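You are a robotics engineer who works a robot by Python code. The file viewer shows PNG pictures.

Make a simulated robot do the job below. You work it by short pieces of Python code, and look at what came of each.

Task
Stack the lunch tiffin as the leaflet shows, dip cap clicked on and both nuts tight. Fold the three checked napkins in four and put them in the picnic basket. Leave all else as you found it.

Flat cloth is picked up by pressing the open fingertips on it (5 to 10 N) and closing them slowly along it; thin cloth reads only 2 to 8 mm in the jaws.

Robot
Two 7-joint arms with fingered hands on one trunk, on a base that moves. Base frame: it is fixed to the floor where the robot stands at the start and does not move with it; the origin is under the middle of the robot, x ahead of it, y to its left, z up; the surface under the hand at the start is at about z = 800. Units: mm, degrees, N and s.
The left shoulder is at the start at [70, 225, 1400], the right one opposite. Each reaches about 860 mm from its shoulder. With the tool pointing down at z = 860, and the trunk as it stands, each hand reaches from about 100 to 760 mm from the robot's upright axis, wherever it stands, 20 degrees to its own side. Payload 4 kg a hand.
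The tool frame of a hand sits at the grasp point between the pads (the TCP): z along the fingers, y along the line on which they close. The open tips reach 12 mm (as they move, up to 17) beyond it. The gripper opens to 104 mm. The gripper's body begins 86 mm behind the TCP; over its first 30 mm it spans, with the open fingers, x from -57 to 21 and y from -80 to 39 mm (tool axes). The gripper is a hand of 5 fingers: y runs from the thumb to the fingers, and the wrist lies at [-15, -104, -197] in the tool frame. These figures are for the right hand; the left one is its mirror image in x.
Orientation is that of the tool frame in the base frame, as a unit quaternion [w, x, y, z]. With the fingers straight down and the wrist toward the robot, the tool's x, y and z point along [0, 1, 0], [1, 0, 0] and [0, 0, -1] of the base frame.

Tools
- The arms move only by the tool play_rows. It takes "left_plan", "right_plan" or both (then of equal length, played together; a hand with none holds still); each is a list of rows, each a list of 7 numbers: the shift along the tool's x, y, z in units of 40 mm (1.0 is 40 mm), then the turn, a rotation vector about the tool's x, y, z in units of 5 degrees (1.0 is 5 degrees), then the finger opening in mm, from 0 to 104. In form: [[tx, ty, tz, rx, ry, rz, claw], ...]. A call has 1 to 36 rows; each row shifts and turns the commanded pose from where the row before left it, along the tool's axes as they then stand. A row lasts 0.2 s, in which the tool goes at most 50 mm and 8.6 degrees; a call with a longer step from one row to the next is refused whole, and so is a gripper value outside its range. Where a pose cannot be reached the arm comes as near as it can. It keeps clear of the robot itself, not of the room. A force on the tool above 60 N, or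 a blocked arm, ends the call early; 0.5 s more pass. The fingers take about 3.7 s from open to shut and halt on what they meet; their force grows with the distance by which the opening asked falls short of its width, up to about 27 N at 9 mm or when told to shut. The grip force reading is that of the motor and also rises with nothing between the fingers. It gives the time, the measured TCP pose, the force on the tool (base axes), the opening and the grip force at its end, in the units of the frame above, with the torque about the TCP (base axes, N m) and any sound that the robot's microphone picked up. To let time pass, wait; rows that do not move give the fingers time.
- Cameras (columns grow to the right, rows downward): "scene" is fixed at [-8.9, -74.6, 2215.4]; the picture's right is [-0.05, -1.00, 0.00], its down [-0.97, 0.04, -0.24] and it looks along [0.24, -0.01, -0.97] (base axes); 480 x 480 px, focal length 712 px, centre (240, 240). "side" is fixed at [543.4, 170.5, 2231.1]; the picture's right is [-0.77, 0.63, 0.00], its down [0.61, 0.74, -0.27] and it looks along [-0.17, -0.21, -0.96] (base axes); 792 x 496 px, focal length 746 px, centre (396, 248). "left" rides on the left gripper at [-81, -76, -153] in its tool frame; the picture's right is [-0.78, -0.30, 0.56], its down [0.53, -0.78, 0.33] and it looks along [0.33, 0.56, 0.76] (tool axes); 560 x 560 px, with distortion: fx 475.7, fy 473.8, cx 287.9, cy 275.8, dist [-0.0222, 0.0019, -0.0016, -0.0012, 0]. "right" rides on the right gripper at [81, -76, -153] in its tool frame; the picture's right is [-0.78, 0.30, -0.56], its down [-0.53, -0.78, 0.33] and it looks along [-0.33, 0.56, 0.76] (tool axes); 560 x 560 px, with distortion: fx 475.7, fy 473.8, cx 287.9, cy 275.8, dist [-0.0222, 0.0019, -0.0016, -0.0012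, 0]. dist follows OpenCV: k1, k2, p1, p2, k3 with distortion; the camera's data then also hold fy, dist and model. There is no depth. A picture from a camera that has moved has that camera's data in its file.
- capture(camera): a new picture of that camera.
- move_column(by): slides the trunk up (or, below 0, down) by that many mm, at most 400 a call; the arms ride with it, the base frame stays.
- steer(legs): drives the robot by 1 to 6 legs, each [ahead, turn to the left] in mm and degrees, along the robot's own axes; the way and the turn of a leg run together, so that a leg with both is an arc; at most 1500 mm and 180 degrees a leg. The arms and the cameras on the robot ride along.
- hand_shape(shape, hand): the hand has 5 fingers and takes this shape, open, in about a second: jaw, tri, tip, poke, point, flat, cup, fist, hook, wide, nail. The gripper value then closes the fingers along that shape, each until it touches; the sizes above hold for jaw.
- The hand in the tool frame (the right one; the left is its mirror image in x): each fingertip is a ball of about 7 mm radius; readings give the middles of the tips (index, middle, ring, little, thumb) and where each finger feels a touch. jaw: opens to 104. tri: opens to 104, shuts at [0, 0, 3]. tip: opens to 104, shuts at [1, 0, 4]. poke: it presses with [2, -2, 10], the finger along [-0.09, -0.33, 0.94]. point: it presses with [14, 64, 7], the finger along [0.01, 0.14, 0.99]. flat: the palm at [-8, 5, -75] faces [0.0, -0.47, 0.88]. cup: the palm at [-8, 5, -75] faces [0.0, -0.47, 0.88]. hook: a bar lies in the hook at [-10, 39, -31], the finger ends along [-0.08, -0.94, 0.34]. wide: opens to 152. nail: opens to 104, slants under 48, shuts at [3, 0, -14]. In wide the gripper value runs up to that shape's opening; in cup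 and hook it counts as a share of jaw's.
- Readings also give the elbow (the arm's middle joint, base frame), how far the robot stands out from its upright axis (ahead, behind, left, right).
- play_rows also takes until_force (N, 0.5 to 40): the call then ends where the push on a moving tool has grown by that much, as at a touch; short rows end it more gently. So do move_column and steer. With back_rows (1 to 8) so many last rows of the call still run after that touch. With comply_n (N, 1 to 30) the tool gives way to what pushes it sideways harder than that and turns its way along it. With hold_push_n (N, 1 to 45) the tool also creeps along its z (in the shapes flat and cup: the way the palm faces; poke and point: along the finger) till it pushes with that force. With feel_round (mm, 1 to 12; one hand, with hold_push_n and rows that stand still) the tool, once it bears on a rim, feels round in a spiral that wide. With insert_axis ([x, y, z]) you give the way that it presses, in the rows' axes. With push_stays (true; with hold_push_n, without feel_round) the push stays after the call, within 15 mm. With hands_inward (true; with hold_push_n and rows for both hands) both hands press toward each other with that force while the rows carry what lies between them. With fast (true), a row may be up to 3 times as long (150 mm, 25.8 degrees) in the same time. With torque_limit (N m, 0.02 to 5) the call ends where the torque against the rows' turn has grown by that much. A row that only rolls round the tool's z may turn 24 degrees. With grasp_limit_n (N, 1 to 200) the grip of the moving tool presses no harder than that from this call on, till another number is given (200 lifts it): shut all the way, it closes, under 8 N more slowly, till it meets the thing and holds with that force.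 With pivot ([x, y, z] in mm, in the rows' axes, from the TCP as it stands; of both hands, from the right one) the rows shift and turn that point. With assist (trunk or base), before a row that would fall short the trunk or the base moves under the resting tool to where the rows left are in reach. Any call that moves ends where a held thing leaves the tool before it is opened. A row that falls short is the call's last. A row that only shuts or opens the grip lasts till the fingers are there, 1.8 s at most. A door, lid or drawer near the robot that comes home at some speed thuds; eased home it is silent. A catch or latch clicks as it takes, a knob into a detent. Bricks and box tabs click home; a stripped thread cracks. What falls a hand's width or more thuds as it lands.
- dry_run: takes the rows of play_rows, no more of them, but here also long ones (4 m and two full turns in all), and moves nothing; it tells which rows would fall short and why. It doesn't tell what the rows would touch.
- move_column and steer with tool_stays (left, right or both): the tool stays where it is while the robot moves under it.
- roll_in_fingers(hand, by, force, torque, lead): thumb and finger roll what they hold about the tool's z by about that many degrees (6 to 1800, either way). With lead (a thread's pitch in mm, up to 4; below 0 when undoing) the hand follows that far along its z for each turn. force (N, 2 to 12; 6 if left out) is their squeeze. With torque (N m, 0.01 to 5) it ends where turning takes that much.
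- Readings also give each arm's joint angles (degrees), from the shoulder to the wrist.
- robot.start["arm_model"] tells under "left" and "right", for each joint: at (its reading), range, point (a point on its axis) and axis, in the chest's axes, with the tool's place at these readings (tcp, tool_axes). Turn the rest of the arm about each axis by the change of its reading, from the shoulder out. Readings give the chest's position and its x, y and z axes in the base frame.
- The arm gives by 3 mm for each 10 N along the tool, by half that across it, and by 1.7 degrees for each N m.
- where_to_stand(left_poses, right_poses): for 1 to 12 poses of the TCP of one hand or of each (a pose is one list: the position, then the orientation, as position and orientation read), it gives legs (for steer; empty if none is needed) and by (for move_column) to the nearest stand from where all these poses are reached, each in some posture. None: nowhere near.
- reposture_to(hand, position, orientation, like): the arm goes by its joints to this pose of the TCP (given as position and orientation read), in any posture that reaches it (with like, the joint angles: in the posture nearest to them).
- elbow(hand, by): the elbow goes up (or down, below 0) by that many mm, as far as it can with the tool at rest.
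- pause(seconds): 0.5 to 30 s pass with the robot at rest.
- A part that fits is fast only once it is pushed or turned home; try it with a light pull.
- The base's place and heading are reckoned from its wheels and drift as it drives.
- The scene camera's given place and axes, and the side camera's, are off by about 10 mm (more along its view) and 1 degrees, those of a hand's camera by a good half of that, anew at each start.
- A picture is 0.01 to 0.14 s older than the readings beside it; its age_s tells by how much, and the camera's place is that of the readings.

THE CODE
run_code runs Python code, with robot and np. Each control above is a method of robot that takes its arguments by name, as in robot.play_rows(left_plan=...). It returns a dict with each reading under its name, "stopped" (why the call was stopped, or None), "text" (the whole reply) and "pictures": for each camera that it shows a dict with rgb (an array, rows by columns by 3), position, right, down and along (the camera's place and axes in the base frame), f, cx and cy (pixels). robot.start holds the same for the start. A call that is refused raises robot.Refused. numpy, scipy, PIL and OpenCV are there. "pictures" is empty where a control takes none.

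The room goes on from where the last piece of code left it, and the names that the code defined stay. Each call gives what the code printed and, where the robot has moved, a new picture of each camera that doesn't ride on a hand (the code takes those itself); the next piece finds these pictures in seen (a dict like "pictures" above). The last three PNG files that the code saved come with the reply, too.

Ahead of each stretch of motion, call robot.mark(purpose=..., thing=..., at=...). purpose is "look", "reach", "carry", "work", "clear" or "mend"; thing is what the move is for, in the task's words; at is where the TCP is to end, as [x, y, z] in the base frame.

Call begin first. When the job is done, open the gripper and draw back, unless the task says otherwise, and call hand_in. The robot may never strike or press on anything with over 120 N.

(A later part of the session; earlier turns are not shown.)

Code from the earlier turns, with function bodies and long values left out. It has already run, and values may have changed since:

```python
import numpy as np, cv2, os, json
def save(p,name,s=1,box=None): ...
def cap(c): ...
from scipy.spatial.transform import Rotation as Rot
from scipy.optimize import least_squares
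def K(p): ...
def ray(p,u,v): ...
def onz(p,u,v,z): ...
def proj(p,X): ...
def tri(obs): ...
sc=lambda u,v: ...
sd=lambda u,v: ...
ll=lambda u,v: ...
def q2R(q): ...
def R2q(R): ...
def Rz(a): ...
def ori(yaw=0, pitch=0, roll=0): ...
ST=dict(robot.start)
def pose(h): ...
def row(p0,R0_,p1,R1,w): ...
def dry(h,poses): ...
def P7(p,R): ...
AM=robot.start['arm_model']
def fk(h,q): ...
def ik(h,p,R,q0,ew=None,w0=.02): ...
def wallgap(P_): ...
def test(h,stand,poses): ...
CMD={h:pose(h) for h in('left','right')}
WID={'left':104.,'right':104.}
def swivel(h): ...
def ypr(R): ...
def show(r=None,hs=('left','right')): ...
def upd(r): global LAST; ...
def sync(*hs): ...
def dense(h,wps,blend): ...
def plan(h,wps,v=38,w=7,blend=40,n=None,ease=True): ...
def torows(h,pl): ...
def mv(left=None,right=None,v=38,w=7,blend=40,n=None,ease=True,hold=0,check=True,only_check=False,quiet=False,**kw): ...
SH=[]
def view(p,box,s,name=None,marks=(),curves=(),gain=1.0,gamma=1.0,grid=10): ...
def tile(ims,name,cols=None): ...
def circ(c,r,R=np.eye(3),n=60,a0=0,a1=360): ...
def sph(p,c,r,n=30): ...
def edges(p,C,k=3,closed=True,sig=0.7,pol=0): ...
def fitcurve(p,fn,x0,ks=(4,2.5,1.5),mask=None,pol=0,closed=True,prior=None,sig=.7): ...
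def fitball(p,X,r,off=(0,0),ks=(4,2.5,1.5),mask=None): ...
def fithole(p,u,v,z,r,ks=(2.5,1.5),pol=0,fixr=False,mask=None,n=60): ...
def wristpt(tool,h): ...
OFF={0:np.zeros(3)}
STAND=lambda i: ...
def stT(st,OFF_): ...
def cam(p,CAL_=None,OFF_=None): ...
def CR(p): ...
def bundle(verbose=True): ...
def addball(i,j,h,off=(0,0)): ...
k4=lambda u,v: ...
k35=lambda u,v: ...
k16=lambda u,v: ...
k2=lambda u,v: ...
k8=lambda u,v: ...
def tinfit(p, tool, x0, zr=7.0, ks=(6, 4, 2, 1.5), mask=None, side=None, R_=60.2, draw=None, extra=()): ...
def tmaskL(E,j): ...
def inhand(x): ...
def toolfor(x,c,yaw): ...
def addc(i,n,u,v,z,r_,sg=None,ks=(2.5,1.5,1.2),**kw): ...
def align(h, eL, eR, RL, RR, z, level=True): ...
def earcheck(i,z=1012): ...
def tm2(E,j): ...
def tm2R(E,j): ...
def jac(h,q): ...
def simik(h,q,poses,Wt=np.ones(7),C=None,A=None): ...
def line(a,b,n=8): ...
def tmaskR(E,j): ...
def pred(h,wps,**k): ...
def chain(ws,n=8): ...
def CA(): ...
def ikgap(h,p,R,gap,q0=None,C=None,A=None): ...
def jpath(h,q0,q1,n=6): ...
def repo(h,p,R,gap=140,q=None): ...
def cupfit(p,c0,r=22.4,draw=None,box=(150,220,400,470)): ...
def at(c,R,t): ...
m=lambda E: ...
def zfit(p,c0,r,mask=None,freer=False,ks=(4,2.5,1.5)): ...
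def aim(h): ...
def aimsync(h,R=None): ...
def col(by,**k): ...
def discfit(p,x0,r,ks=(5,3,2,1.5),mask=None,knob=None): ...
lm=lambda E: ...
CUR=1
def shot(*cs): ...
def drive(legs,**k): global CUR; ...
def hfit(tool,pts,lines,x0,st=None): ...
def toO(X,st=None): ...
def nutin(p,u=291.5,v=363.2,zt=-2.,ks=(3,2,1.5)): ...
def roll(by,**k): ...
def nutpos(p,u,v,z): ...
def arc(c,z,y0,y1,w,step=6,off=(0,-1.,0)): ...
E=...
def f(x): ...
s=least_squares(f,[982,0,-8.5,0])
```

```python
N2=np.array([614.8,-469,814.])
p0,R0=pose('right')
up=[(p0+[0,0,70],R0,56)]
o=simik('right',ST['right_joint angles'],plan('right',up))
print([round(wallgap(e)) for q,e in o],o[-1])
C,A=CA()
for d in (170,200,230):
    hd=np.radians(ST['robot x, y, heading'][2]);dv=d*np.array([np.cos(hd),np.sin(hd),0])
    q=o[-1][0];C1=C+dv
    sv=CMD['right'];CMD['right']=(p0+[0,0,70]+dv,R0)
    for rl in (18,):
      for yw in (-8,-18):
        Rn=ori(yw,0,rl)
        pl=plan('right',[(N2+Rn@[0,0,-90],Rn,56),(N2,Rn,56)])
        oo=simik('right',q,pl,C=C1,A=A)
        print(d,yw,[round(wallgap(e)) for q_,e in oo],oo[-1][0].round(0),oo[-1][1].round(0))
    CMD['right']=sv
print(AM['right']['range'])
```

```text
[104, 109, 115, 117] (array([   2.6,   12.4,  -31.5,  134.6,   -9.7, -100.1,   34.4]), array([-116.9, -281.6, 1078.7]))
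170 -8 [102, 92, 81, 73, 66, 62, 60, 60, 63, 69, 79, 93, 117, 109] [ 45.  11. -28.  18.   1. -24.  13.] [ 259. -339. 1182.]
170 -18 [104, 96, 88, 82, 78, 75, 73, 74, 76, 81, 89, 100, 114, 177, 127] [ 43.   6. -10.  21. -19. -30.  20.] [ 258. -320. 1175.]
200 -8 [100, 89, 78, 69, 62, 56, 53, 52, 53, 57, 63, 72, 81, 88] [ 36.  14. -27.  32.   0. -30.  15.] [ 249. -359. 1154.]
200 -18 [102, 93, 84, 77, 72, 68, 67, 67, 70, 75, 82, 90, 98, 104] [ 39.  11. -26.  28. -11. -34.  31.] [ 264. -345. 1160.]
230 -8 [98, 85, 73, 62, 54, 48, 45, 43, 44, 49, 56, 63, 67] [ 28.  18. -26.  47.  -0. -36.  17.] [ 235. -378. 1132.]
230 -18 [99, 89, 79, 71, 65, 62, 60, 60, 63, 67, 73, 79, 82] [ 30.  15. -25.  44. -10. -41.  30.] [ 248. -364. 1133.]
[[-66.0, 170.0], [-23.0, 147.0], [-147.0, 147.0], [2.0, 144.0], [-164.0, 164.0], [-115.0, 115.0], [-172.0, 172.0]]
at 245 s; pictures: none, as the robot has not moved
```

```python
qup=o[-1][0]
for d in (200,220):
    dv=d*np.array([np.cos(hd),np.sin(hd),0]);C1=C+dv
    Rn=ori(-10,0,18);H=N2+Rn@[0,0,-85]
    q1,e=ikgap('right',H,Rn,135,qup,C1,A);print(d,H,q1.round(0),e)
    for t in np.linspace(0,1,9):
        p,R,pts=fk('right',qup+(q1-qup)*t);el=C1+A@pts[3];print((C1+A@p).round(0),ypr(A@R).round(0),'tcpgap',round(wallgap(C1+A@p)),'elbow',el.round(0),round(wallgap(el)),'wrist',(C1+A@pts[5]).round(0))
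    sv=CMD['right'];CMD['right']=(H,Rn)
    oo=simik('right',q1,plan('right',[(N2,Rn,56)],v=20),C=C1,A=A);print([round(wallgap(e)) for q_,e in oo],oo[-1][0].round(0))
    CMD['right']=sv
view(SH[136],(370,70,440,140),12,'a.png',gain=1.8,marks=proj(cam(136),[N2]))
```

```text
200 [ 619.4 -443.1  894.8] [ 28.   5.   1.  59. -13. -50.  -3.] 0.00021811306643824757
[ 403. -197. 1062.] [-14.  -0.  -1.] tcpgap 268 elbow [  80. -317. 1079.] 108 wrist [ 298. -189. 1260.]
[ 449. -227. 1043.] [-14.   1.   3.] tcpgap 244 elbow [  99. -316. 1080.] 111 wrist [ 343. -204. 1238.]
[ 491. -261. 1024.] [-14.   2.   7.] tcpgap 215 elbow [ 118. -315. 1083.] 115 wrist [ 384. -226. 1217.]
[ 527. -298. 1005.] [-14.   3.  10.] tcpgap 184 elbow [ 137. -314. 1087.] 118 wrist [ 421. -252. 1196.]
[ 557. -335.  985.] [-14.   3.  13.] tcpgap 151 elbow [ 155. -313. 1092.] 121 wrist [ 452. -280. 1176.]
[ 580. -370.  965.] [-14.   3.  15.] tcpgap 119 elbow [ 173. -312. 1098.] 125 wrist [ 478. -309. 1155.]
[ 598. -401.  943.] [-13.   2.  16.] tcpgap 91 elbow [ 191. -310. 1105.] 128 wrist [ 499. -336. 1133.]
[ 611. -426.  920.] [-12.   1.  18.] tcpgap 68 elbow [ 208. -309. 1112.] 132 wrist [ 514. -360. 1110.]
[ 619. -443.  895.] [-10.   0.  18.] tcpgap 52 elbow [ 224. -308. 1121.] 135 wrist [ 525. -379. 1087.]
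[134, 131, 129, 126, 124, 123] [ 35.   6.   1.  32. -16. -29.   2.]
220 [ 619.4 -443.1  894.8] [ 24.   5.   1.  66. -12. -52.  -4.] 0.0001890199498680469
[ 422. -200. 1062.] [-14.  -0.  -1.] tcpgap 267 elbow [ 100. -320. 1079.] 107 wrist [ 317. -193. 1260.]
[ 465. -229. 1044.] [-14.   1.   3.] tcpgap 244 elbow [ 116. -319. 1080.] 110 wrist [ 358. -208. 1239.]
[ 504. -262. 1025.] [-14.   2.   6.] tcpgap 216 elbow [ 132. -317. 1082.] 114 wrist [ 396. -229. 1219.]
[ 537. -297. 1007.] [-14.   3.   9.] tcpgap 186 elbow [ 148. -316. 1085.] 117 wrist [ 430. -253. 1199.]
[ 564. -332.  987.] [-14.   3.  12.] tcpgap 154 elbow [ 164. -314. 1088.] 121 wrist [ 459. -280. 1178.]
[ 585. -366.  966.] [-13.   3.  14.] tcpgap 123 elbow [ 179. -313. 1092.] 124 wrist [ 483. -308. 1157.]
[ 601. -397.  944.] [-13.   2.  16.] tcpgap 95 elbow [ 194. -311. 1097.] 128 wrist [ 501. -335. 1134.]
[ 612. -424.  920.] [-12.   1.  17.] tcpgap 70 elbow [ 209. -309. 1103.] 131 wrist [ 515. -359. 1111.]
[ 619. -443.  895.] [-10.   0.  18.] tcpgap 52 elbow [ 223. -308. 1109.] 135 wrist [ 525. -379. 1087.]
[134, 131, 129, 126, 124, 123] [ 29.   6.   2.  42. -14. -33.  -0.]
at 245 s; pictures: a.png
```

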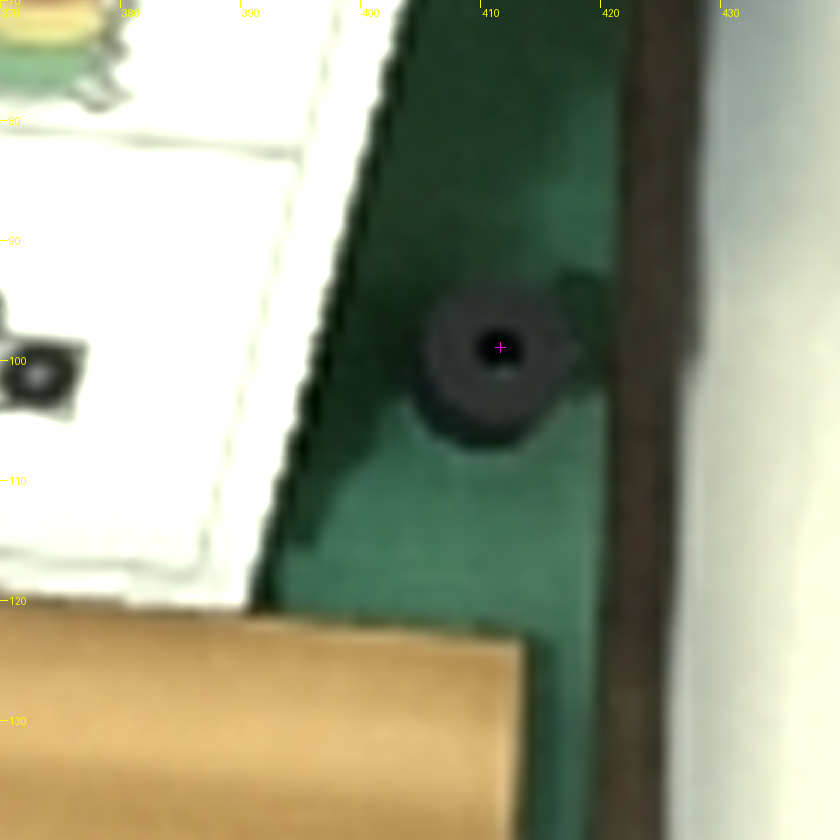

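```python
c=cam(136)
BL=onz(c,192.3,103.3,803);BR=onz(c,390.5,120.5,803);print(BL,BR)
e1=(BR-BL)/np.linalg.norm(BR-BL)
for (u,v),B in (((404,70),BR),((414.5,25),BR),((193,5),BL)):
    o_,d_=ray(c,u,v);X=o_+d_*((B-o_)@e1)/(d_@e1);dd=X-B;print(X.round(0),np.degrees(np.arctan2(dd[2],np.hypot(*dd[:2]))).round(1))
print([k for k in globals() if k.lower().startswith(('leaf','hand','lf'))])
for i in (SH[-6:] if isinstance(SH,list) else []): print(i['id'],i['cam'])
print([(p['id'],p['cam'],p['tool'][0].round(0).tolist()) for p in SH if p['cam']=='right'])
```

```text
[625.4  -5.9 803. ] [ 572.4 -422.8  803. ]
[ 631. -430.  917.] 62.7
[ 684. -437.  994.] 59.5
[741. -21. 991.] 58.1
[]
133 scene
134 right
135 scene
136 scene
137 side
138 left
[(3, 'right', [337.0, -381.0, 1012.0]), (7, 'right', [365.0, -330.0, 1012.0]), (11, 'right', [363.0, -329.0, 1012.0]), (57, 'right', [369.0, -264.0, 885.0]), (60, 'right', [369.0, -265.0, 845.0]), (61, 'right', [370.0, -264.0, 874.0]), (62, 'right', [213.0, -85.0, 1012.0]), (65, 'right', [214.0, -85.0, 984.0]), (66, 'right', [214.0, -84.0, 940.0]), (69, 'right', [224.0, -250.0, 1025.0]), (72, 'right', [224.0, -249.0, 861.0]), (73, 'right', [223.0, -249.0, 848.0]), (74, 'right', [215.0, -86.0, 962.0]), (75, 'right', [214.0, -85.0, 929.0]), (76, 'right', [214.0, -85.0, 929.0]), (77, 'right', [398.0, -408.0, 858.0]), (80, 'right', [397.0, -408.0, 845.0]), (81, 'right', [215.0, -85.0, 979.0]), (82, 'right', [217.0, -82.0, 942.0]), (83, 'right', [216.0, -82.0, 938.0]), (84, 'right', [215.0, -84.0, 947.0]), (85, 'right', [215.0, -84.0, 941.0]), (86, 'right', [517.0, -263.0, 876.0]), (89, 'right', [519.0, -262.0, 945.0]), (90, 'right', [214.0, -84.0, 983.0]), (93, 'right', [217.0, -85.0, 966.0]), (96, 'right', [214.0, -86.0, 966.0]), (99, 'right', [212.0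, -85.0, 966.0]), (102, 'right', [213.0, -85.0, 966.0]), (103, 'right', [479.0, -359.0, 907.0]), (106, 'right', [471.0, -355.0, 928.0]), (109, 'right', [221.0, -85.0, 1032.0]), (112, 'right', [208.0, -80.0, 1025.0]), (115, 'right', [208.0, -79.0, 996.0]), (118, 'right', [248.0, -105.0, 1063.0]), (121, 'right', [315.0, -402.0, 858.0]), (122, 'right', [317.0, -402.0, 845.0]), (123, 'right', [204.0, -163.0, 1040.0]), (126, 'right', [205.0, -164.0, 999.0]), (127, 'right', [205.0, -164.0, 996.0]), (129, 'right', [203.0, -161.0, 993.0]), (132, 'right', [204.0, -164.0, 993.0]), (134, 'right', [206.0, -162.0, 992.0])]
at 245 s; pictures: none, as the robot has not moved
```

```python
edge=[BR+np.array([0.128*0+.992*np.cos(np.radians(59)),-.128*np.cos(np.radians(59)),np.sin(np.radians(59))])*s for s in np.arange(0,220,10)]
wl=[[x,-432-.13*x,803] for x in range(450,760,15)]
ims=[]
for i in (77,103,121,3):
    c=cam(i);u,v=proj(c,[N2])[0];print(i,u,v)
    ims.append(view(SH[i],(int(u)-100,int(v)-130,int(u)+70,int(v)+50),4,curves=[proj(c,edge),proj(c,wl)],marks=[(u,v)],gain=1.6,grid=20))
tile(ims,'a.png',2)
tile([view(SH[136],(255,235,345,325),8,gain=2),view(SH[137],(380,90,480,210),6,gain=2)],'b.png')
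```

```text
77 323.6320687558604 84.52530862170559
103 34.52447460243121 118.65418381264593
121 280.01220434903814 -29.252889766155477
3 325.0530156974329 214.26696355589885
at 245 s; pictures: a.png, b.png
```

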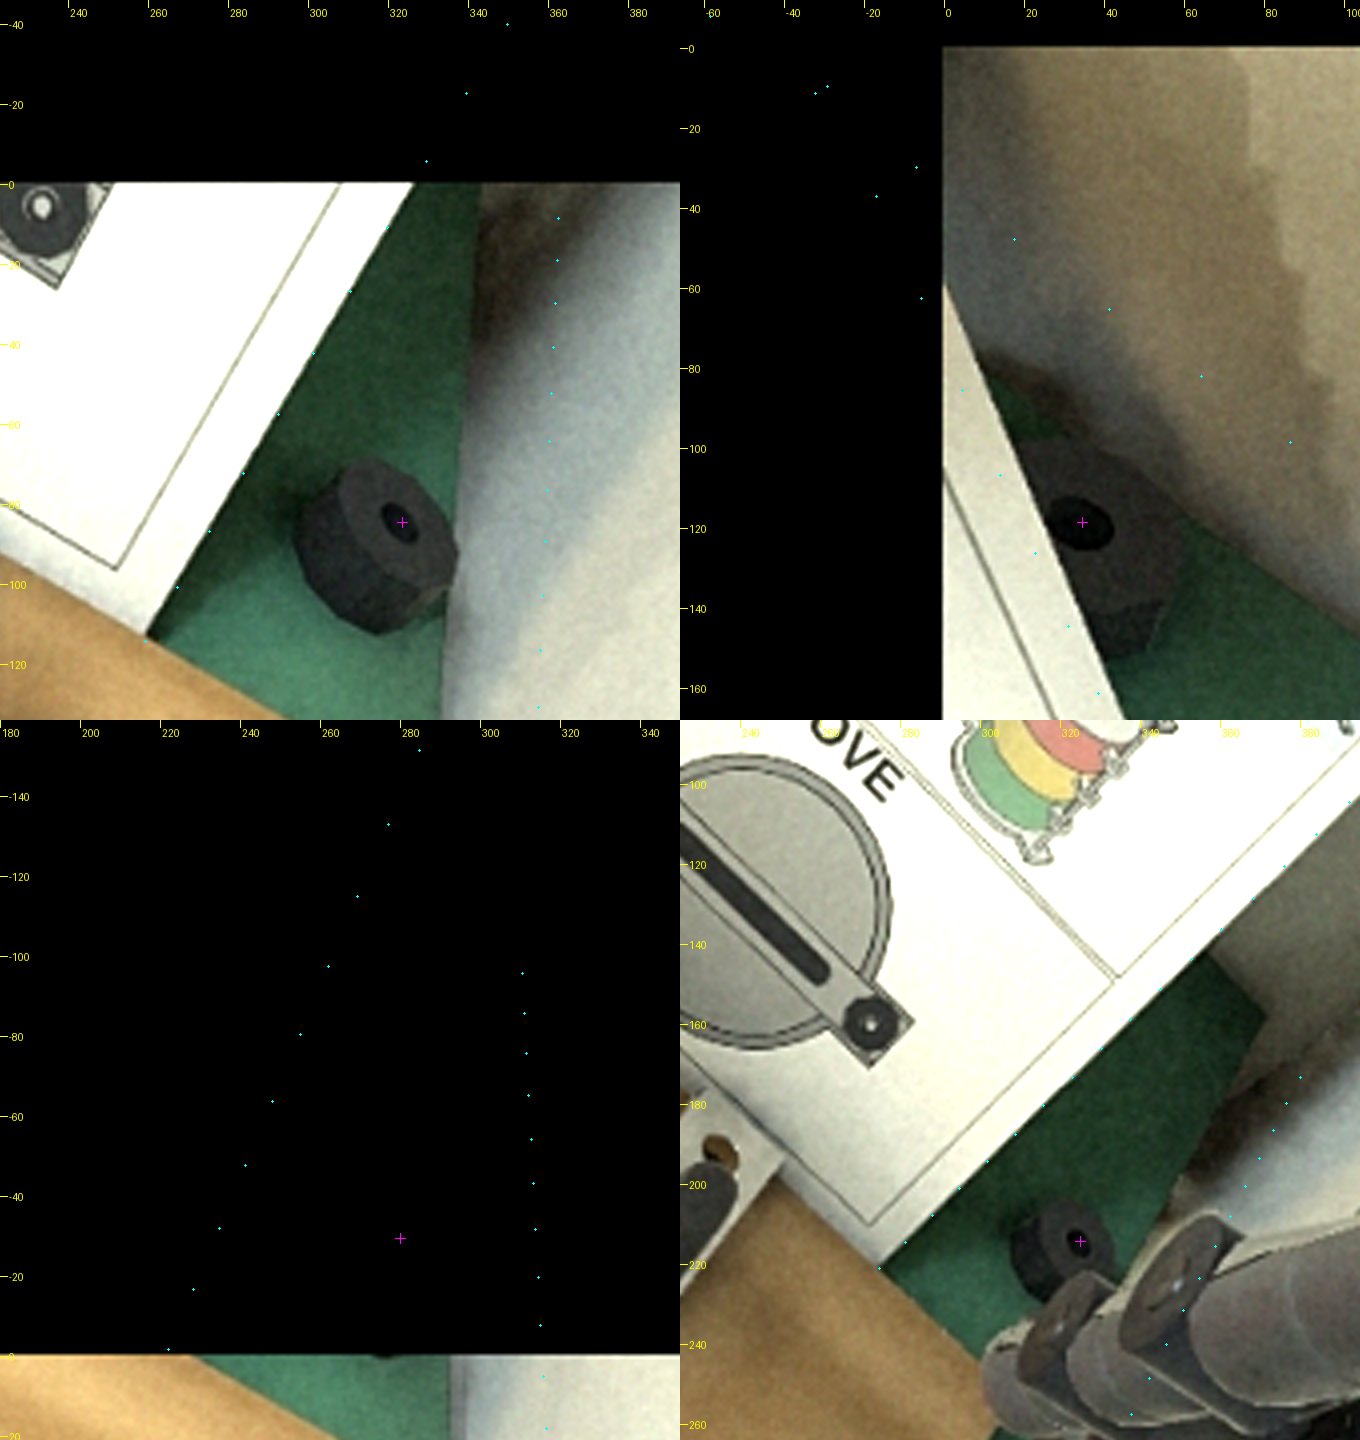

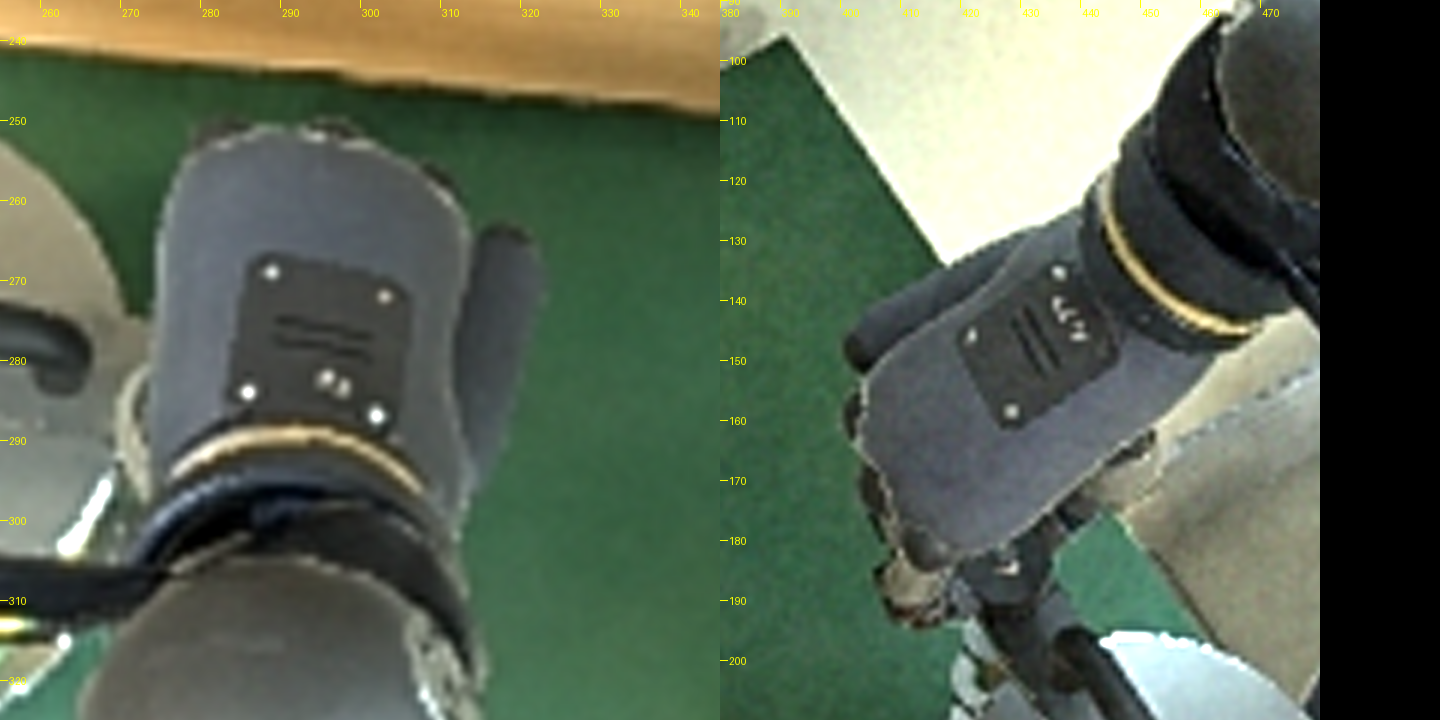

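```python
caps=[((12,28,-82),(11,48,-42),10.5),((11,48,-42),(7,32,3),8.5),((-8,30,-82),(-9,12,-38),10.5),((-28,26,-84),(-27,8,-44),10),((-47,14,-90),(-43,0,-56),10),((-47,14,-90),(-42,-45,-125),11),((12,28,-82),(9,-40,-120),12),((5,-60,-105),(2,-55,-60),16),((2,-55,-60),(-5,-35,2),10),((-15,-104,-197),(-15,-60,-140),38),((81,-76,-153),(20,-90,-170),22)]
HP=np.array([np.array(a)+(np.array(b)-np.array(a))*t for a,b,r_ in caps for t in np.linspace(0,1,6)]);HR=np.array([r_ for a,b,r_ in caps for t in range(6)])
ef=np.array([.992,-.128,0]);el=np.array([.128,.992,0]);up_=ef*np.cos(np.radians(59))+np.array([0,0,np.sin(np.radians(59))]);nl=np.cross(el,up_);nl*=-np.sign(nl@ef)
def clear(p,R):
    X=p+HP@R.T;w=(X[:,1]+432+.13*X[:,0])*.992-HR
    D=X-BR;a=np.minimum(D@el+1,0);b=D@nl;l=np.where((a==0)&(b<0),b,np.hypot(a,b))-HR
    return round(w.min(),1),round(l.min(),1),w.argmin()//6,l.argmin()//6
G=N2+[0,0,-.5]
for yw in (5,-8,-18,-28,-38,-50):
    print(yw,[(rl,clear(G,ori(yw,3,rl))) for rl in (12,15,18,21,25)])
```

```text
5 [(12, (np.float64(2.2), np.float64(-2.0), np.int64(4), np.int64(6))), (15, (np.float64(5.5), np.float64(-5.0), np.int64(4), np.int64(6))), (18, (np.float64(8.9), np.float64(-28.3), np.int64(4), np.int64(0))), (21, (np.float64(12.3), np.float64(-36.5), np.int64(4), np.int64(0))), (25, (np.float64(17.0), np.float64(-53.0), np.int64(4), np.int64(0)))]
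-8 [(12, (np.float64(2.2), np.float64(-2.4), np.int64(4), np.int64(6))), (15, (np.float64(5.5), np.float64(-6.7), np.int64(4), np.int64(6))), (18, (np.float64(9.0), np.float64(-9.8), np.int64(4), np.int64(6))), (21, (np.float64(12.5), np.float64(-30.5), np.int64(4), np.int64(6))), (25, (np.float64(17.3), np.float64(-38.0), np.int64(4), np.int64(0)))]
-18 [(12, (np.float64(3.2), np.float64(0.6), np.int64(4), np.int64(6))), (15, (np.float64(6.5), np.float64(-2.5), np.int64(4), np.int64(6))), (18, (np.float64(9.9), np.float64(-4.6), np.int64(4), np.int64(6))), (21, (np.float64(13.4), np.float64(-21.4), np.int64(4), np.int64(6))), (25, (np.float64(18.0), np.float64(-38.7), np.int64(4), np.int64(6)))]
-28 [(12, (np.float64(2.9), np.float64(-1.0), np.int64(5), np.int64(6))), (15, (np.float64(7.8), np.float64(-6.0), np.int64(5), np.int64(6))), (18, (np.float64(11.5), np.float64(-10.6), np.int64(4), np.int64(6))), (21, (np.float64(14.8), np.float64(-13.1), np.int64(4), np.int64(6))), (25, (np.float64(19.2), np.float64(-30.5), np.int64(4), np.int64(6)))]
-38 [(12, (np.float64(3.5), np.float64(-1.1), np.int64(5), np.int64(6))), (15, (np.float64(8.0), np.float64(-5.3), np.int64(5), np.int64(6))), (18, (np.float64(12.5), np.float64(-7.0), np.int64(5), np.int64(6))), (21, (np.float64(16.8), np.float64(-19.5), np.int64(4), np.int64(6))), (25, (np.float64(20.9), np.float64(-23.8), np.int64(4), np.int64(6)))]
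-50 [(12, (np.float64(5.3), np.float64(-2.5), np.int64(5), np.int64(10))), (15, (np.float64(9.1), np.float64(-9.4), np.int64(5), np.int64(10))), (18, (np.float64(13.0), np.float64(-16.2), np.int64(5), np.int64(10))), (21, (np.float64(16.8), np.float64(-23.1), np.int64(1), np.int64(10))), (25, (np.float64(16.6), np.float64(-32.1), np.int64(1), np.int64(10)))]
at 245 s; pictures: none, as the robot has not moved
```

```python
def handpts(w):
    h=w/2+7
    cs=[((12,28,-82),(11,30+h*.55,-42),10.5),((11,30+h*.55,-42),(7,h,2),8),((-8,30,-82),(-9,12,-38),10.5),((-28,26,-84),(-27,8,-44),10),((-47,14,-90),(-43,0,-56),10),((-47,14,-90),(-42,-45,-125),11),((11,28,-82),(9,-40,-120),11),((3,-60,-105),(0,-35-h*.5,-60),16),((0,-35-h*.5,-60),(-5,-h,2),9),((-15,-104,-197),(-15,-60,-140),38),((81,-76,-153),(20,-90,-170),22)]
    return np.array([np.array(a)+(np.array(b)-np.array(a))*t for a,b,r_ in cs for t in np.linspace(0,1,6)]),np.array([r_ for a,b,r_ in cs for t in range(6)])
HP,HR=handpts(44)
def clear(p,R):
    X=p+HP@R.T;w=(X[:,1]+432+.13*X[:,0])*.992-HR
    D=X-BR;a=np.minimum(D@el+1,0);b=D@nl;l=np.where((a==0)&(b<0),b,np.hypot(a,b))-HR
    t=X[:,2]-HR-809;t[[11,53]]=99
    return float(round(w.min(),1)),float(round(l.min(),1)),float(round(t.min(),1)),int(w.argmin()//6),int(l.argmin()//6)
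def o2(yw,rl,tl): return Rz(yw)@ori(0,tl,0)@Rot.from_rotvec([0,np.radians(rl),0]).as_matrix()
print(ypr(o2(-20,15,0)))
for tl in (0,6,10):
  res=[]
  for yw in range(-130,61,10):
    b=max(((min(clear(G,o2(yw,rl,tl))[:3]),rl,clear(G,o2(yw,rl,tl))) for rl in range(-55,56,2)));res.append((yw,b[1],b[2]))
  print(tl,res)
```

```text
[-20.  -0. -15.]
0 [(-130, -33, (-23.9, 12.4, -2.0, 0, 9)), (-120, -53, (-25.8, 32.7, -5.6, 0, 8)), (-110, 29, (-10.4, -21.4, 2.7, 0, 8)), (-100, 55, (-12.6, -11.1, -8.6, 0, 8)), (-90, 15, (-13.5, -13.6, 4.5, 0, 8)), (-80, 7, (-10.0, -6.1, 4.2, 0, 8)), (-70, 3, (-5.4, -4.2, 3.7, 3, 8)), (-60, -3, (-5.2, -2.2, 2.9, 5, 10)), (-50, -9, (-1.7, 1.2, 2.0, 5, 10)), (-40, -13, (2.5, -0.3, 1.4, 5, 6)), (-30, -11, (-0.6, 2.6, 1.7, 5, 6)), (-20, -11, (0.3, 2.4, 1.7, 5, 6)), (-10, -11, (1.1, 2.5, 1.7, 4, 6)), (0, -11, (1.3, -0.7, 1.7, 4, 6)), (10, -13, (1.8, -3.7, 1.4, 9, 6)), (20, -11, (-23.0, -4.2, 1.7, 9, 0)), (30, -25, (-3.3, -47.3, -0.6, 9, 1)), (40, -27, (-20.5, -45.2, -1.0, 9, 1)), (50, -29, (-38.7, -38.7, -1.3, 9, 1)), (60, -49, (-38.1, -39.8, -4.9, 9, 1))]
6 [(-130, -41, (-23.6, 26.1, -0.1, 0, 4)), (-120, 55, (3.9, -37.7, -8.6, 0, 8)), (-110, 55, (-3.0, -31.4, -8.6, 0, 8)), (-100, 55, (-8.9, -13.5, -8.6, 0, 8)), (-90, 31, (-10.5, -10.3, -1.1, 0, 8)), (-80, 19, (-8.2, -7.6, 0.5, 0, 8)), (-70, 11, (-3.3, -3.7, 1.4, 3, 8)), (-60, 1, (-1.6, -1.5, 2.3, 5, 8)), (-50, -7, (2.6, 1.2, 2.8, 5, 8)), (-40, -9, (2.2, 4.2, 2.9, 5, 6)), (-30, -11, (3.4, 2.8, 3.0, 5, 6)), (-20, -11, (2.5, 2.8, 3.0, 5, 6)), (-10, -11, (1.4, 1.7, 3.0, 4, 6)), (0, -11, (0.5, 2.0, 3.0, 4, 0)), (10, -13, (-4.1, -4.8, 3.0, 9, 0)), (20, -15, (-20.0, -7.9, 3.1, 9, 6)), (30, -17, (-36.1, -41.5, 3.1, 9, 0)), (40, -25, (-38.7, -42.0, 2.7, 9, 1)), (50, -41, (-33.0, -36.1, -0.1, 9, 1)), (60, -55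, (-44.3, -38.5, -4.2, 9, 1))]
10 [(-130, -45, (-23.0, 26.4, -0.2, 0, 4)), (-120, 55, (6.4, -39.2, -8.6, 0, 8)), (-110, 55, (-0.4, -32.8, -8.6, 0, 8)), (-100, 55, (-6.1, -15.1, -8.6, 0, 8)), (-90, 45, (-9.2, -9.2, -5.8, 0, 8)), (-80, 27, (-6.9, -6.5, -2.9, 0, 8)), (-70, 17, (-2.7, -2.8, -1.6, 3, 8)), (-60, 5, (-0.8, -0.9, -0.4, 5, 8)), (-50, -5, (4.6, 1.1, 0.3, 5, 8)), (-40, -11, (8.8, 1.0, 0.6, 5, 6)), (-30, -11, (6.0, 2.8, 0.6, 5, 6)), (-20, -11, (4.0, 2.3, 0.6, 5, 6)), (-10, -11, (1.6, 3.8, 0.6, 4, 6)), (0, -11, (-0.1, 0.2, 0.6, 4, 0)), (10, -15, (-1.3, -6.2, 0.7, 9, 0)), (20, -17, (-19.6, -9.1, 0.7, 9, 0)), (30, -19, (-38.1, -37.8, 0.7, 9, 0)), (40, -29, (-38.0, -39.8, 0.6, 9, 1)), (50, -45, (-34.3, -34.6, -0.2, 9, 1)), (60, -55, (-51.4, -29.3, -9.6, 9, 1))]
at 245 s; pictures: none, as the robot has not moved
```

```python
for fw,w in ((-12,40),(-20,36),(-20,70),(-30,90),(-37,104)):
  HP,HR=handpts(w);res=[]
  for yw in range(-40,11,10):
    b=max(((min(clear(G+ef*fw,ori(yw,0,rl))[:2]),rl,clear(G+ef*fw,ori(yw,0,rl))) for rl in range(5,30,1)));res.append((yw,b[1],b[2]))
  print(fw,w,res)
c=cam(136)
for uv in ((395,121.2),(413,123),(409,254),(300,113)):
    X=onz(c,*uv,809);print(X,(X-N2)@ef,(X-N2)@el)
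print([ (p['id'],p.get('w')) for p in SH[120:124]], SH[121].keys())
tile([view(SH[i],(130,200,480,520),2,gain=1.5,grid=20) for i in (121,122,123)],'a.png')
```

```text
-12 40 [(-40, 13, (2.5, 3.8, 1.4, 5, 6)), (-30, 14, (4.2, 2.6, 1.2, 5, 6)), (-20, 12, (1.9, 3.3, 1.5, 5, 6)), (-10, 12, (2.2, 1.2, 1.5, 4, 6)), (0, 10, (0.2, 1.1, 1.8, 4, 0)), (10, 11, (-4.7, -5.5, 1.7, 9, 0))]
-20 36 [(-40, 15, (5.4, 4.6, 1.0, 5, 6)), (-30, 14, (4.2, 4.8, 1.2, 5, 6)), (-20, 13, (3.6, 3.8, 1.4, 5, 6)), (-10, 12, (2.2, 2.0, 1.5, 4, 0)), (0, 10, (0.2, -0.5, 1.8, 4, 0)), (10, 11, (-4.7, -4.8, 1.7, 9, 0))]
-20 70 [(-40, 15, (5.4, 4.6, 1.0, 5, 6)), (-30, 14, (4.2, 4.8, 1.2, 5, 6)), (-20, 13, (3.6, 3.8, 1.4, 5, 6)), (-10, 12, (2.2, 2.0, 1.5, 4, 0)), (0, 10, (0.2, -0.5, 1.8, 4, 0)), (10, 11, (-4.7, -4.8, 1.7, 9, 0))]
-30 90 [(-40, 16, (6.8, 7.9, 0.9, 5, 6)), (-30, 15, (5.8, 6.7, 1.0, 5, 6)), (-20, 14, (5.0, 4.3, 1.2, 4, 0)), (-10, 12, (2.2, 2.4, 1.5, 4, 0)), (0, 10, (0.2, 0.3, 1.8, 4, 0)), (10, 11, (-4.7, -4.1, 1.7, 9, 0))]
-37 104 [(-40, 17, (7.9, 9.1, 0.7, 1, 6)), (-30, 16, (7.3, 8.3, 0.9, 5, 0)), (-20, 14, (5.0, 5.6, 1.2, 4, 0)), (-10, 13, (3.3, 2.4, 1.4, 4, 0)), (0, 11, (1.3, 0.4, 1.7, 4, 0)), (10, 11, (-4.8, -6.4, 1.7, 9, 0))]
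[ 568.  -430.6  809. ] -51.32627042972533 32.099117822930275
[ 562.7 -468.1  809. ] -51.79176793358793 -5.7527454854191875
[ 282.4 -434.   809. ] -334.17187503954455 -7.843286493721906
[ 593.2 -232.1  809. ] -51.7925892034527 232.21742308645622
[(120, None), (121, None), (122, None), (123, None)] dict_keys(['position', 'right', 'down', 'along', 'f', 'cx', 'cy', 'fy', 'dist', 'model', 'age_s', 'rgb', 'cam', 'base', 'id', 'tool', 'tips', 'stand', '_R', '_g'])
at 245 s; pictures: none, as the robot has not moved
```

```python
HP,HR=handpts(20)
def overlay(i,tool,box,s,gain=2):
    c=cam(i);X=tool[0]+HP@tool[1].T
    return view(SH[i],box,s,gain=gain,curves=[sph(c,x,r_,24) for k,(x,r_) in enumerate(zip(X,HR)) if k%6 in(0,5) and k<54])
tl=pose('right')
tile([overlay(136,tl,(255,235,335,315),9),overlay(137,tl,(390,120,470,200),9)],'a.png')
tile([view(SH[i],(150,180,560,560),1.7,gain=1.6,grid=20) for i in (121,123)],'b.png')
```

```text
at 245 s; pictures: a.png, b.png
```

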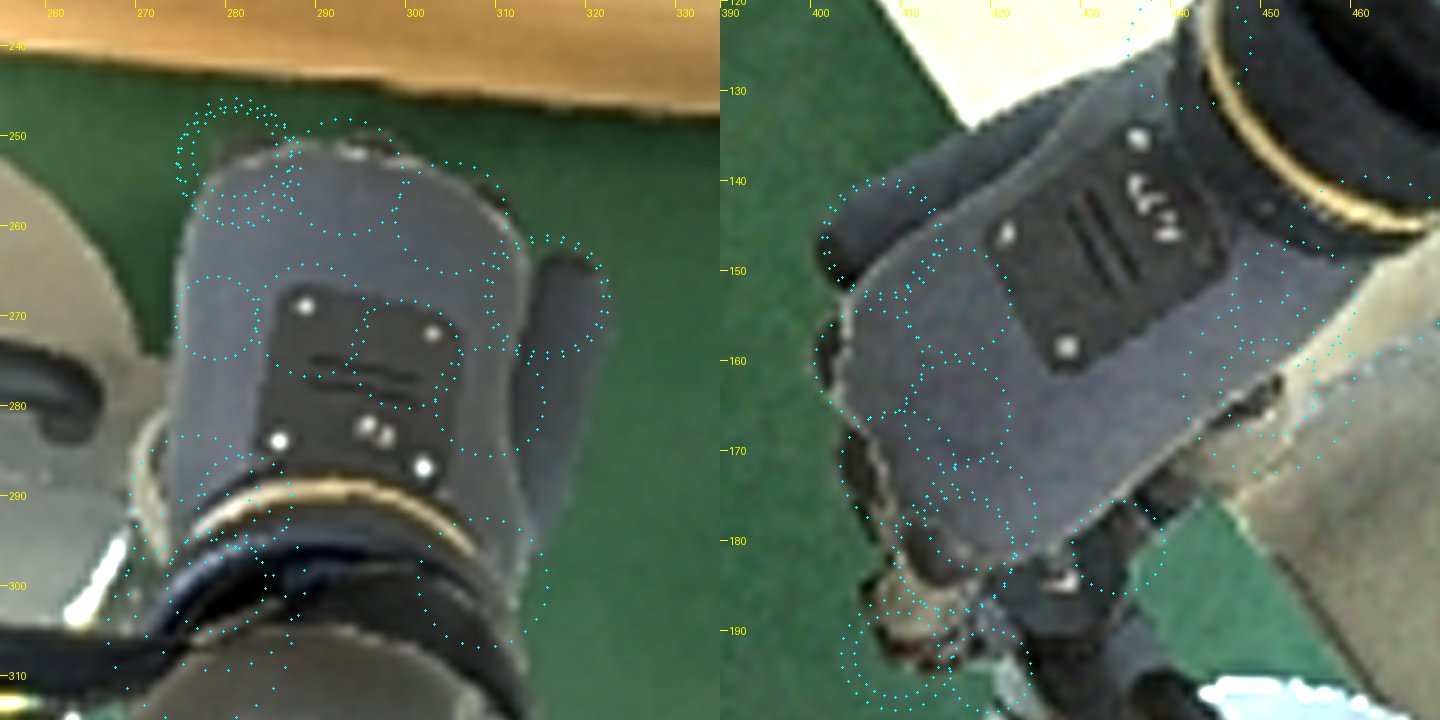

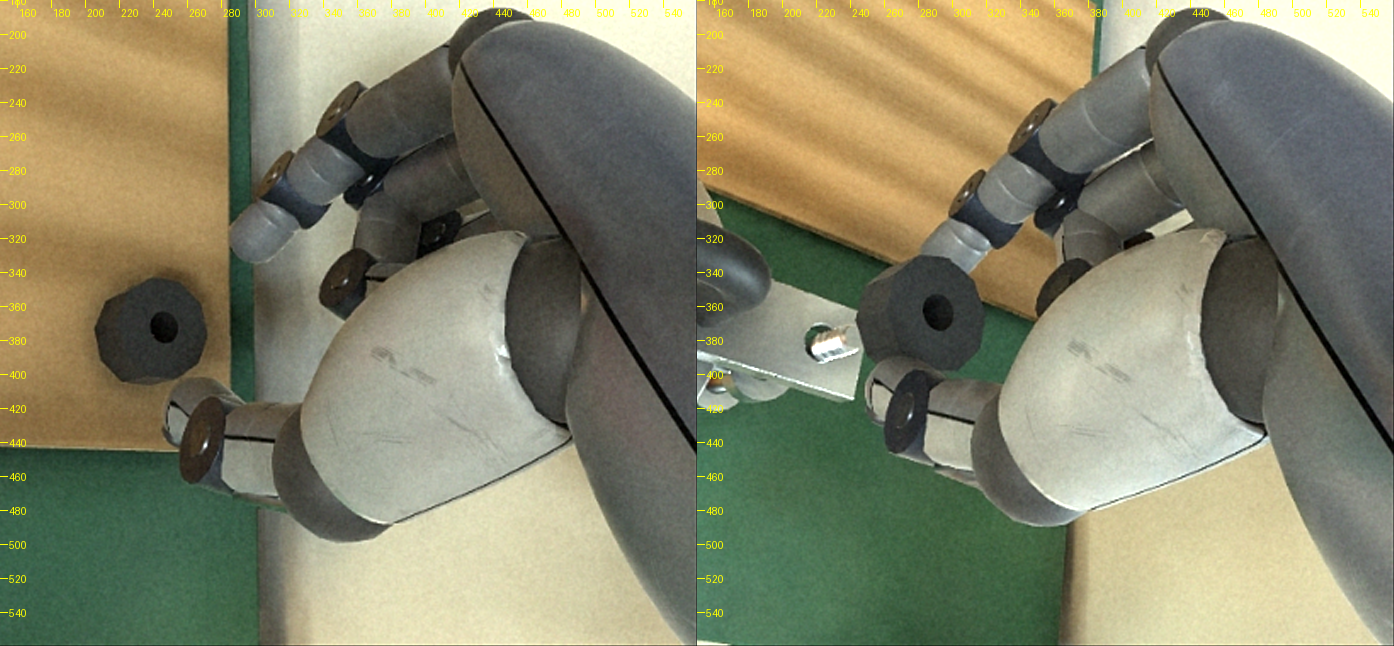

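```python
HP,HR=handpts(46);Rn=ori(-25,3,12)
for d in ([0,0,0],[0,4,30],[-8,10,60],[-25,22,95]):
    print(d,clear(G+ef*d[0]+el*d[1]+[0,0,d[2]],Rn))
p0,R0=pose('right')
robot.mark(purpose='clear',thing='first nut',at=list(map(float,p0+[0,0,70])))
r=upd(robot.play_rows(right_plan=[[0,0,0,0,0,0,46]]));WID['right']=46;show(r,('right',))
if ST['right_width']>28:
    mv(right=[(p0+[0,0,70],R0,46)],v=30)
    s=shot('scene','side','right')
    view(s[2],(130,200,480,520),2.4,'a.png',gain=1.5,grid=20)
```

```text
[0, 0, 0] (2.9, 1.2, 3.2, 5, 6)
[0, 4, 30] (6.9, 2.6, 33.2, 5, 6)
[-8, 10, 60] (12.9, 4.4, 63.2, 5, 0)
[-25, 22, 95] (24.9, 8.2, 98.2, 5, 0)
stopped: None | t 246.7 | {'left_mean force': [-0.08, 1.45, 1.43], 'right_mean force': [-0.7, 2.48, -1.98], "right joints allow a turn about the tool's z of": [50.0, -260.0], 'stops so far': 1}
right [ 205.  -163.4  992.2] ypr [-14.3  -0.2  -0.5] dcmd [-0.6 -1.6 -0.1] F [-1.2, 1.7, -2.1] T [-0.25, -0.29, -0.19] w 45.2 g 0.3 elbow [-156.0, -290.0, 1080.0] gap 104 sw 14 q [-3.9, 15.1, -32.5, 126.3, -12.5, -85.9, 38.9]
base [-166.6, 17.7, -10.1] chest [-167.6, 16.8, 1401.9]
stopped: None | t 247.9 | {"right joints allow a turn about the tool's z of": [40.0, -270.0], 'stops so far': 1}
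right [ 205.1 -163.2 1062.9] ypr [-14.3  -0.1  -0.4] dcmd [-0.5 -1.4  0.6] F [0.3, 2.0, -0.5] T [-0.2, -0.03, -0.25] w 45.4 g 0.0 elbow [-118.0, -279.0, 1078.0] gap 119 sw 13 q [2.4, 11.8, -31.4, 134.7, -10.7, -100.4, 34.2]
base [-166.6, 17.7, -10.1] chest [-167.5, 16.9, 1401.9]
shots [(139, 'scene'), (140, 'side'), (141, 'right')]
at 248 s; pictures: scene, side, a.png
```

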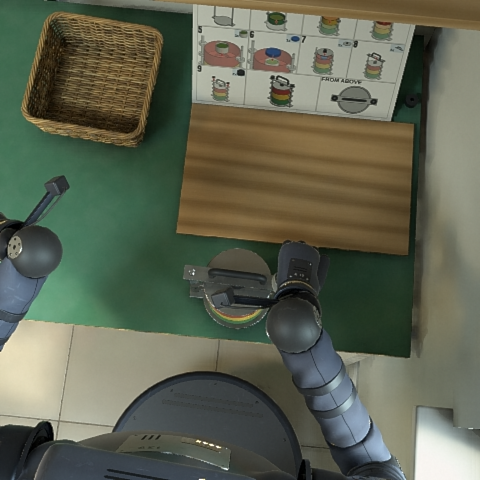

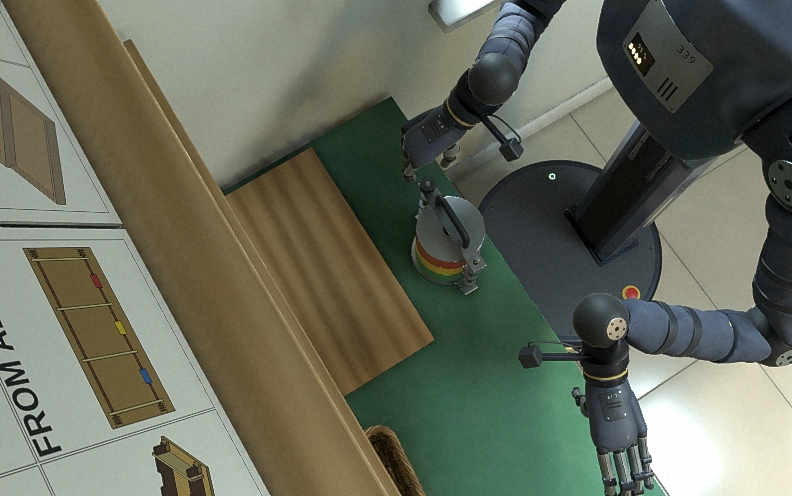

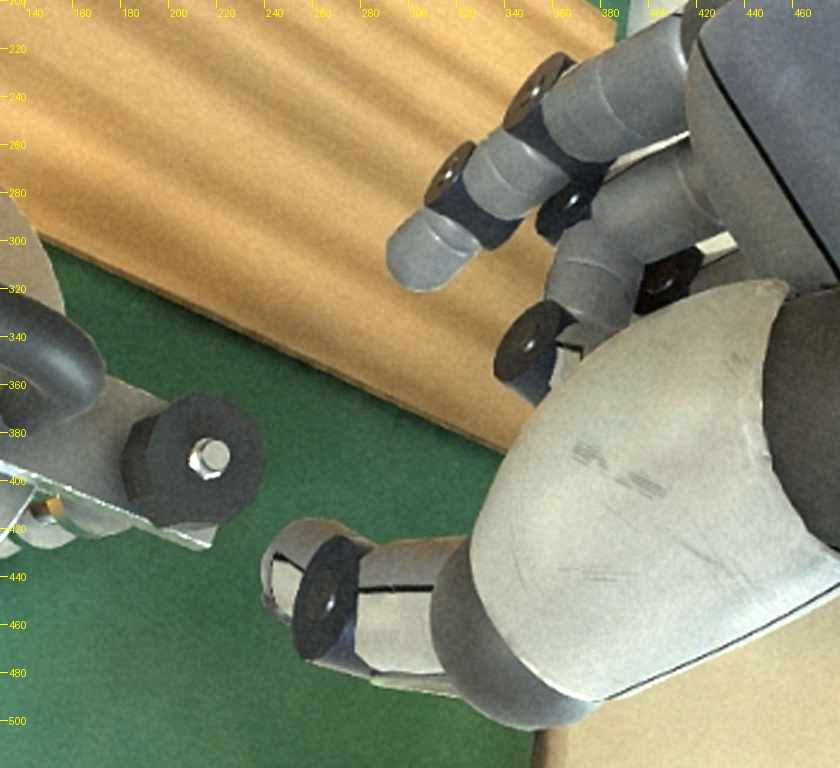

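```python
last=None
for p in SH:
    b=tuple(np.round(p['base'],0)) if p.get('base') is not None else None
    if b!=last: print(p['id'],b,p.get('stand'));last=b
C,A=CA()
pts=[C+A@np.array([x,0,z]) for x in (100,150,200) for z in (-350,-300,-250,-200,-150,-100,-50,0)]
print(proj(cam(140),pts).round(0).reshape(3,8,2).tolist())
view(SH[140],(540,0,792,260),4,'a.png',marks=proj(cam(140),pts),gain=1.6,grid=20)
view(SH[139],(100,340,340,480),4,'b.png',marks=proj(cam(139),pts),gain=1.6,grid=20)
```

```text
0 (np.float64(-4.0), np.float64(-1.0), np.float64(0.0)) None
8 (np.float64(-168.0), np.float64(16.0), np.float64(-10.0)) None
103 (np.float64(-48.0), np.float64(-3.0), np.float64(-10.0)) 2
109 (np.float64(-167.0), np.float64(18.0), np.float64(-10.0)) 3
[[[613.0, 146.0], [622.0, 133.0], [631.0, 119.0], [641.0, 105.0], [651.0, 88.0], [663.0, 71.0], [676.0, 51.0], [690.0, 30.0]], [[589.0, 159.0], [596.0, 147.0], [604.0, 134.0], [613.0, 120.0], [623.0, 104.0], [633.0, 87.0], [645.0, 68.0], [657.0, 48.0]], [[564.0, 173.0], [570.0, 161.0], [577.0, 149.0], [585.0, 135.0], [593.0, 120.0], [603.0, 103.0], [613.0, 85.0], [624.0, 66.0]]]
at 248 s; pictures: a.png, b.png
```

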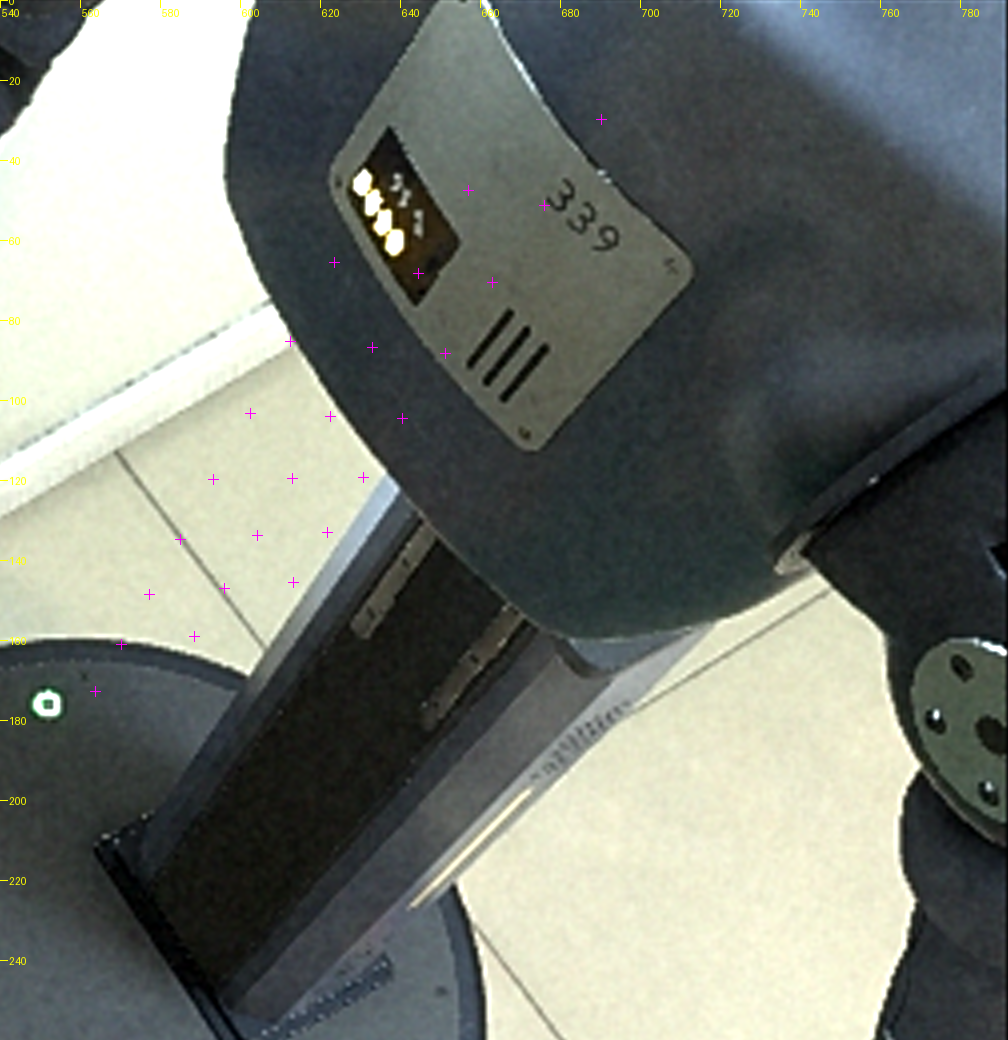

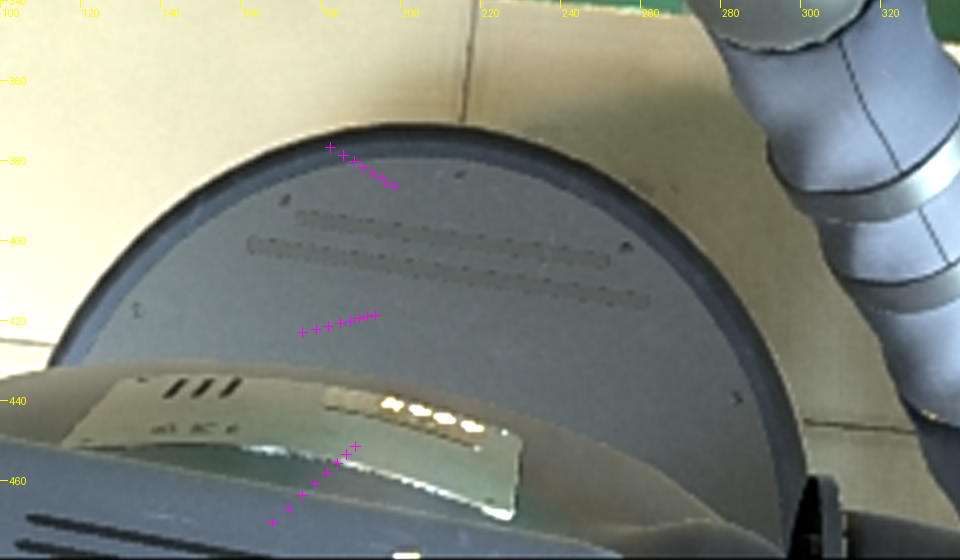

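```python
robot.mark(purpose='reach',thing='second nut',at=[614.8,-469.,814.])
drive([[205,0]])
OFF[CUR]=np.array(OFF[3])*1.0
s=shot('scene','side','right','left')
tile([view(s[2],(0,0,560,560),1.3,grid=40),view(s[3],(0,0,560,560),1.3,grid=40)],'a.png')
print(proj(cam(s[2]),[N2]))
```

```text
stopped: None | t 249.7 | {'stops so far': 1}
left [ 503.7  297.7 1082.5] ypr [62.3 18.2  0.6] dcmd [197.2 -34.5   1.6] F [0.9, 0.4, 1.4] T [-0.06, 0.18, -0.12] w 148.2 g 0.1 elbow [197.0, 343.0, 1114.0] gap 776 sw 35 q [1.7, 29.7, -14.3, 126.6, -28.8, -115.1, 74.8]
right [ 403.  -197.6 1063.7] ypr [-14.3   0.   -0.4] dcmd [197.4 -35.8   1.4] F [0.5, 1.7, -0.3] T [-0.25, 0.0, -0.12] w 45.4 g 0.1 elbow [83.0, -314.0, 1078.0] gap 111 sw 13 q [2.3, 11.8, -31.4, 134.6, -10.7, -100.4, 34.2]
base [35.2, -21.6, -9.9] chest [29.4, -17.7, 1401.9]
shots [(142, 'scene'), (143, 'side'), (144, 'right'), (145, 'left')]
[[370.4 290.2]]
at 250 s; pictures: scene, side, a.png
```

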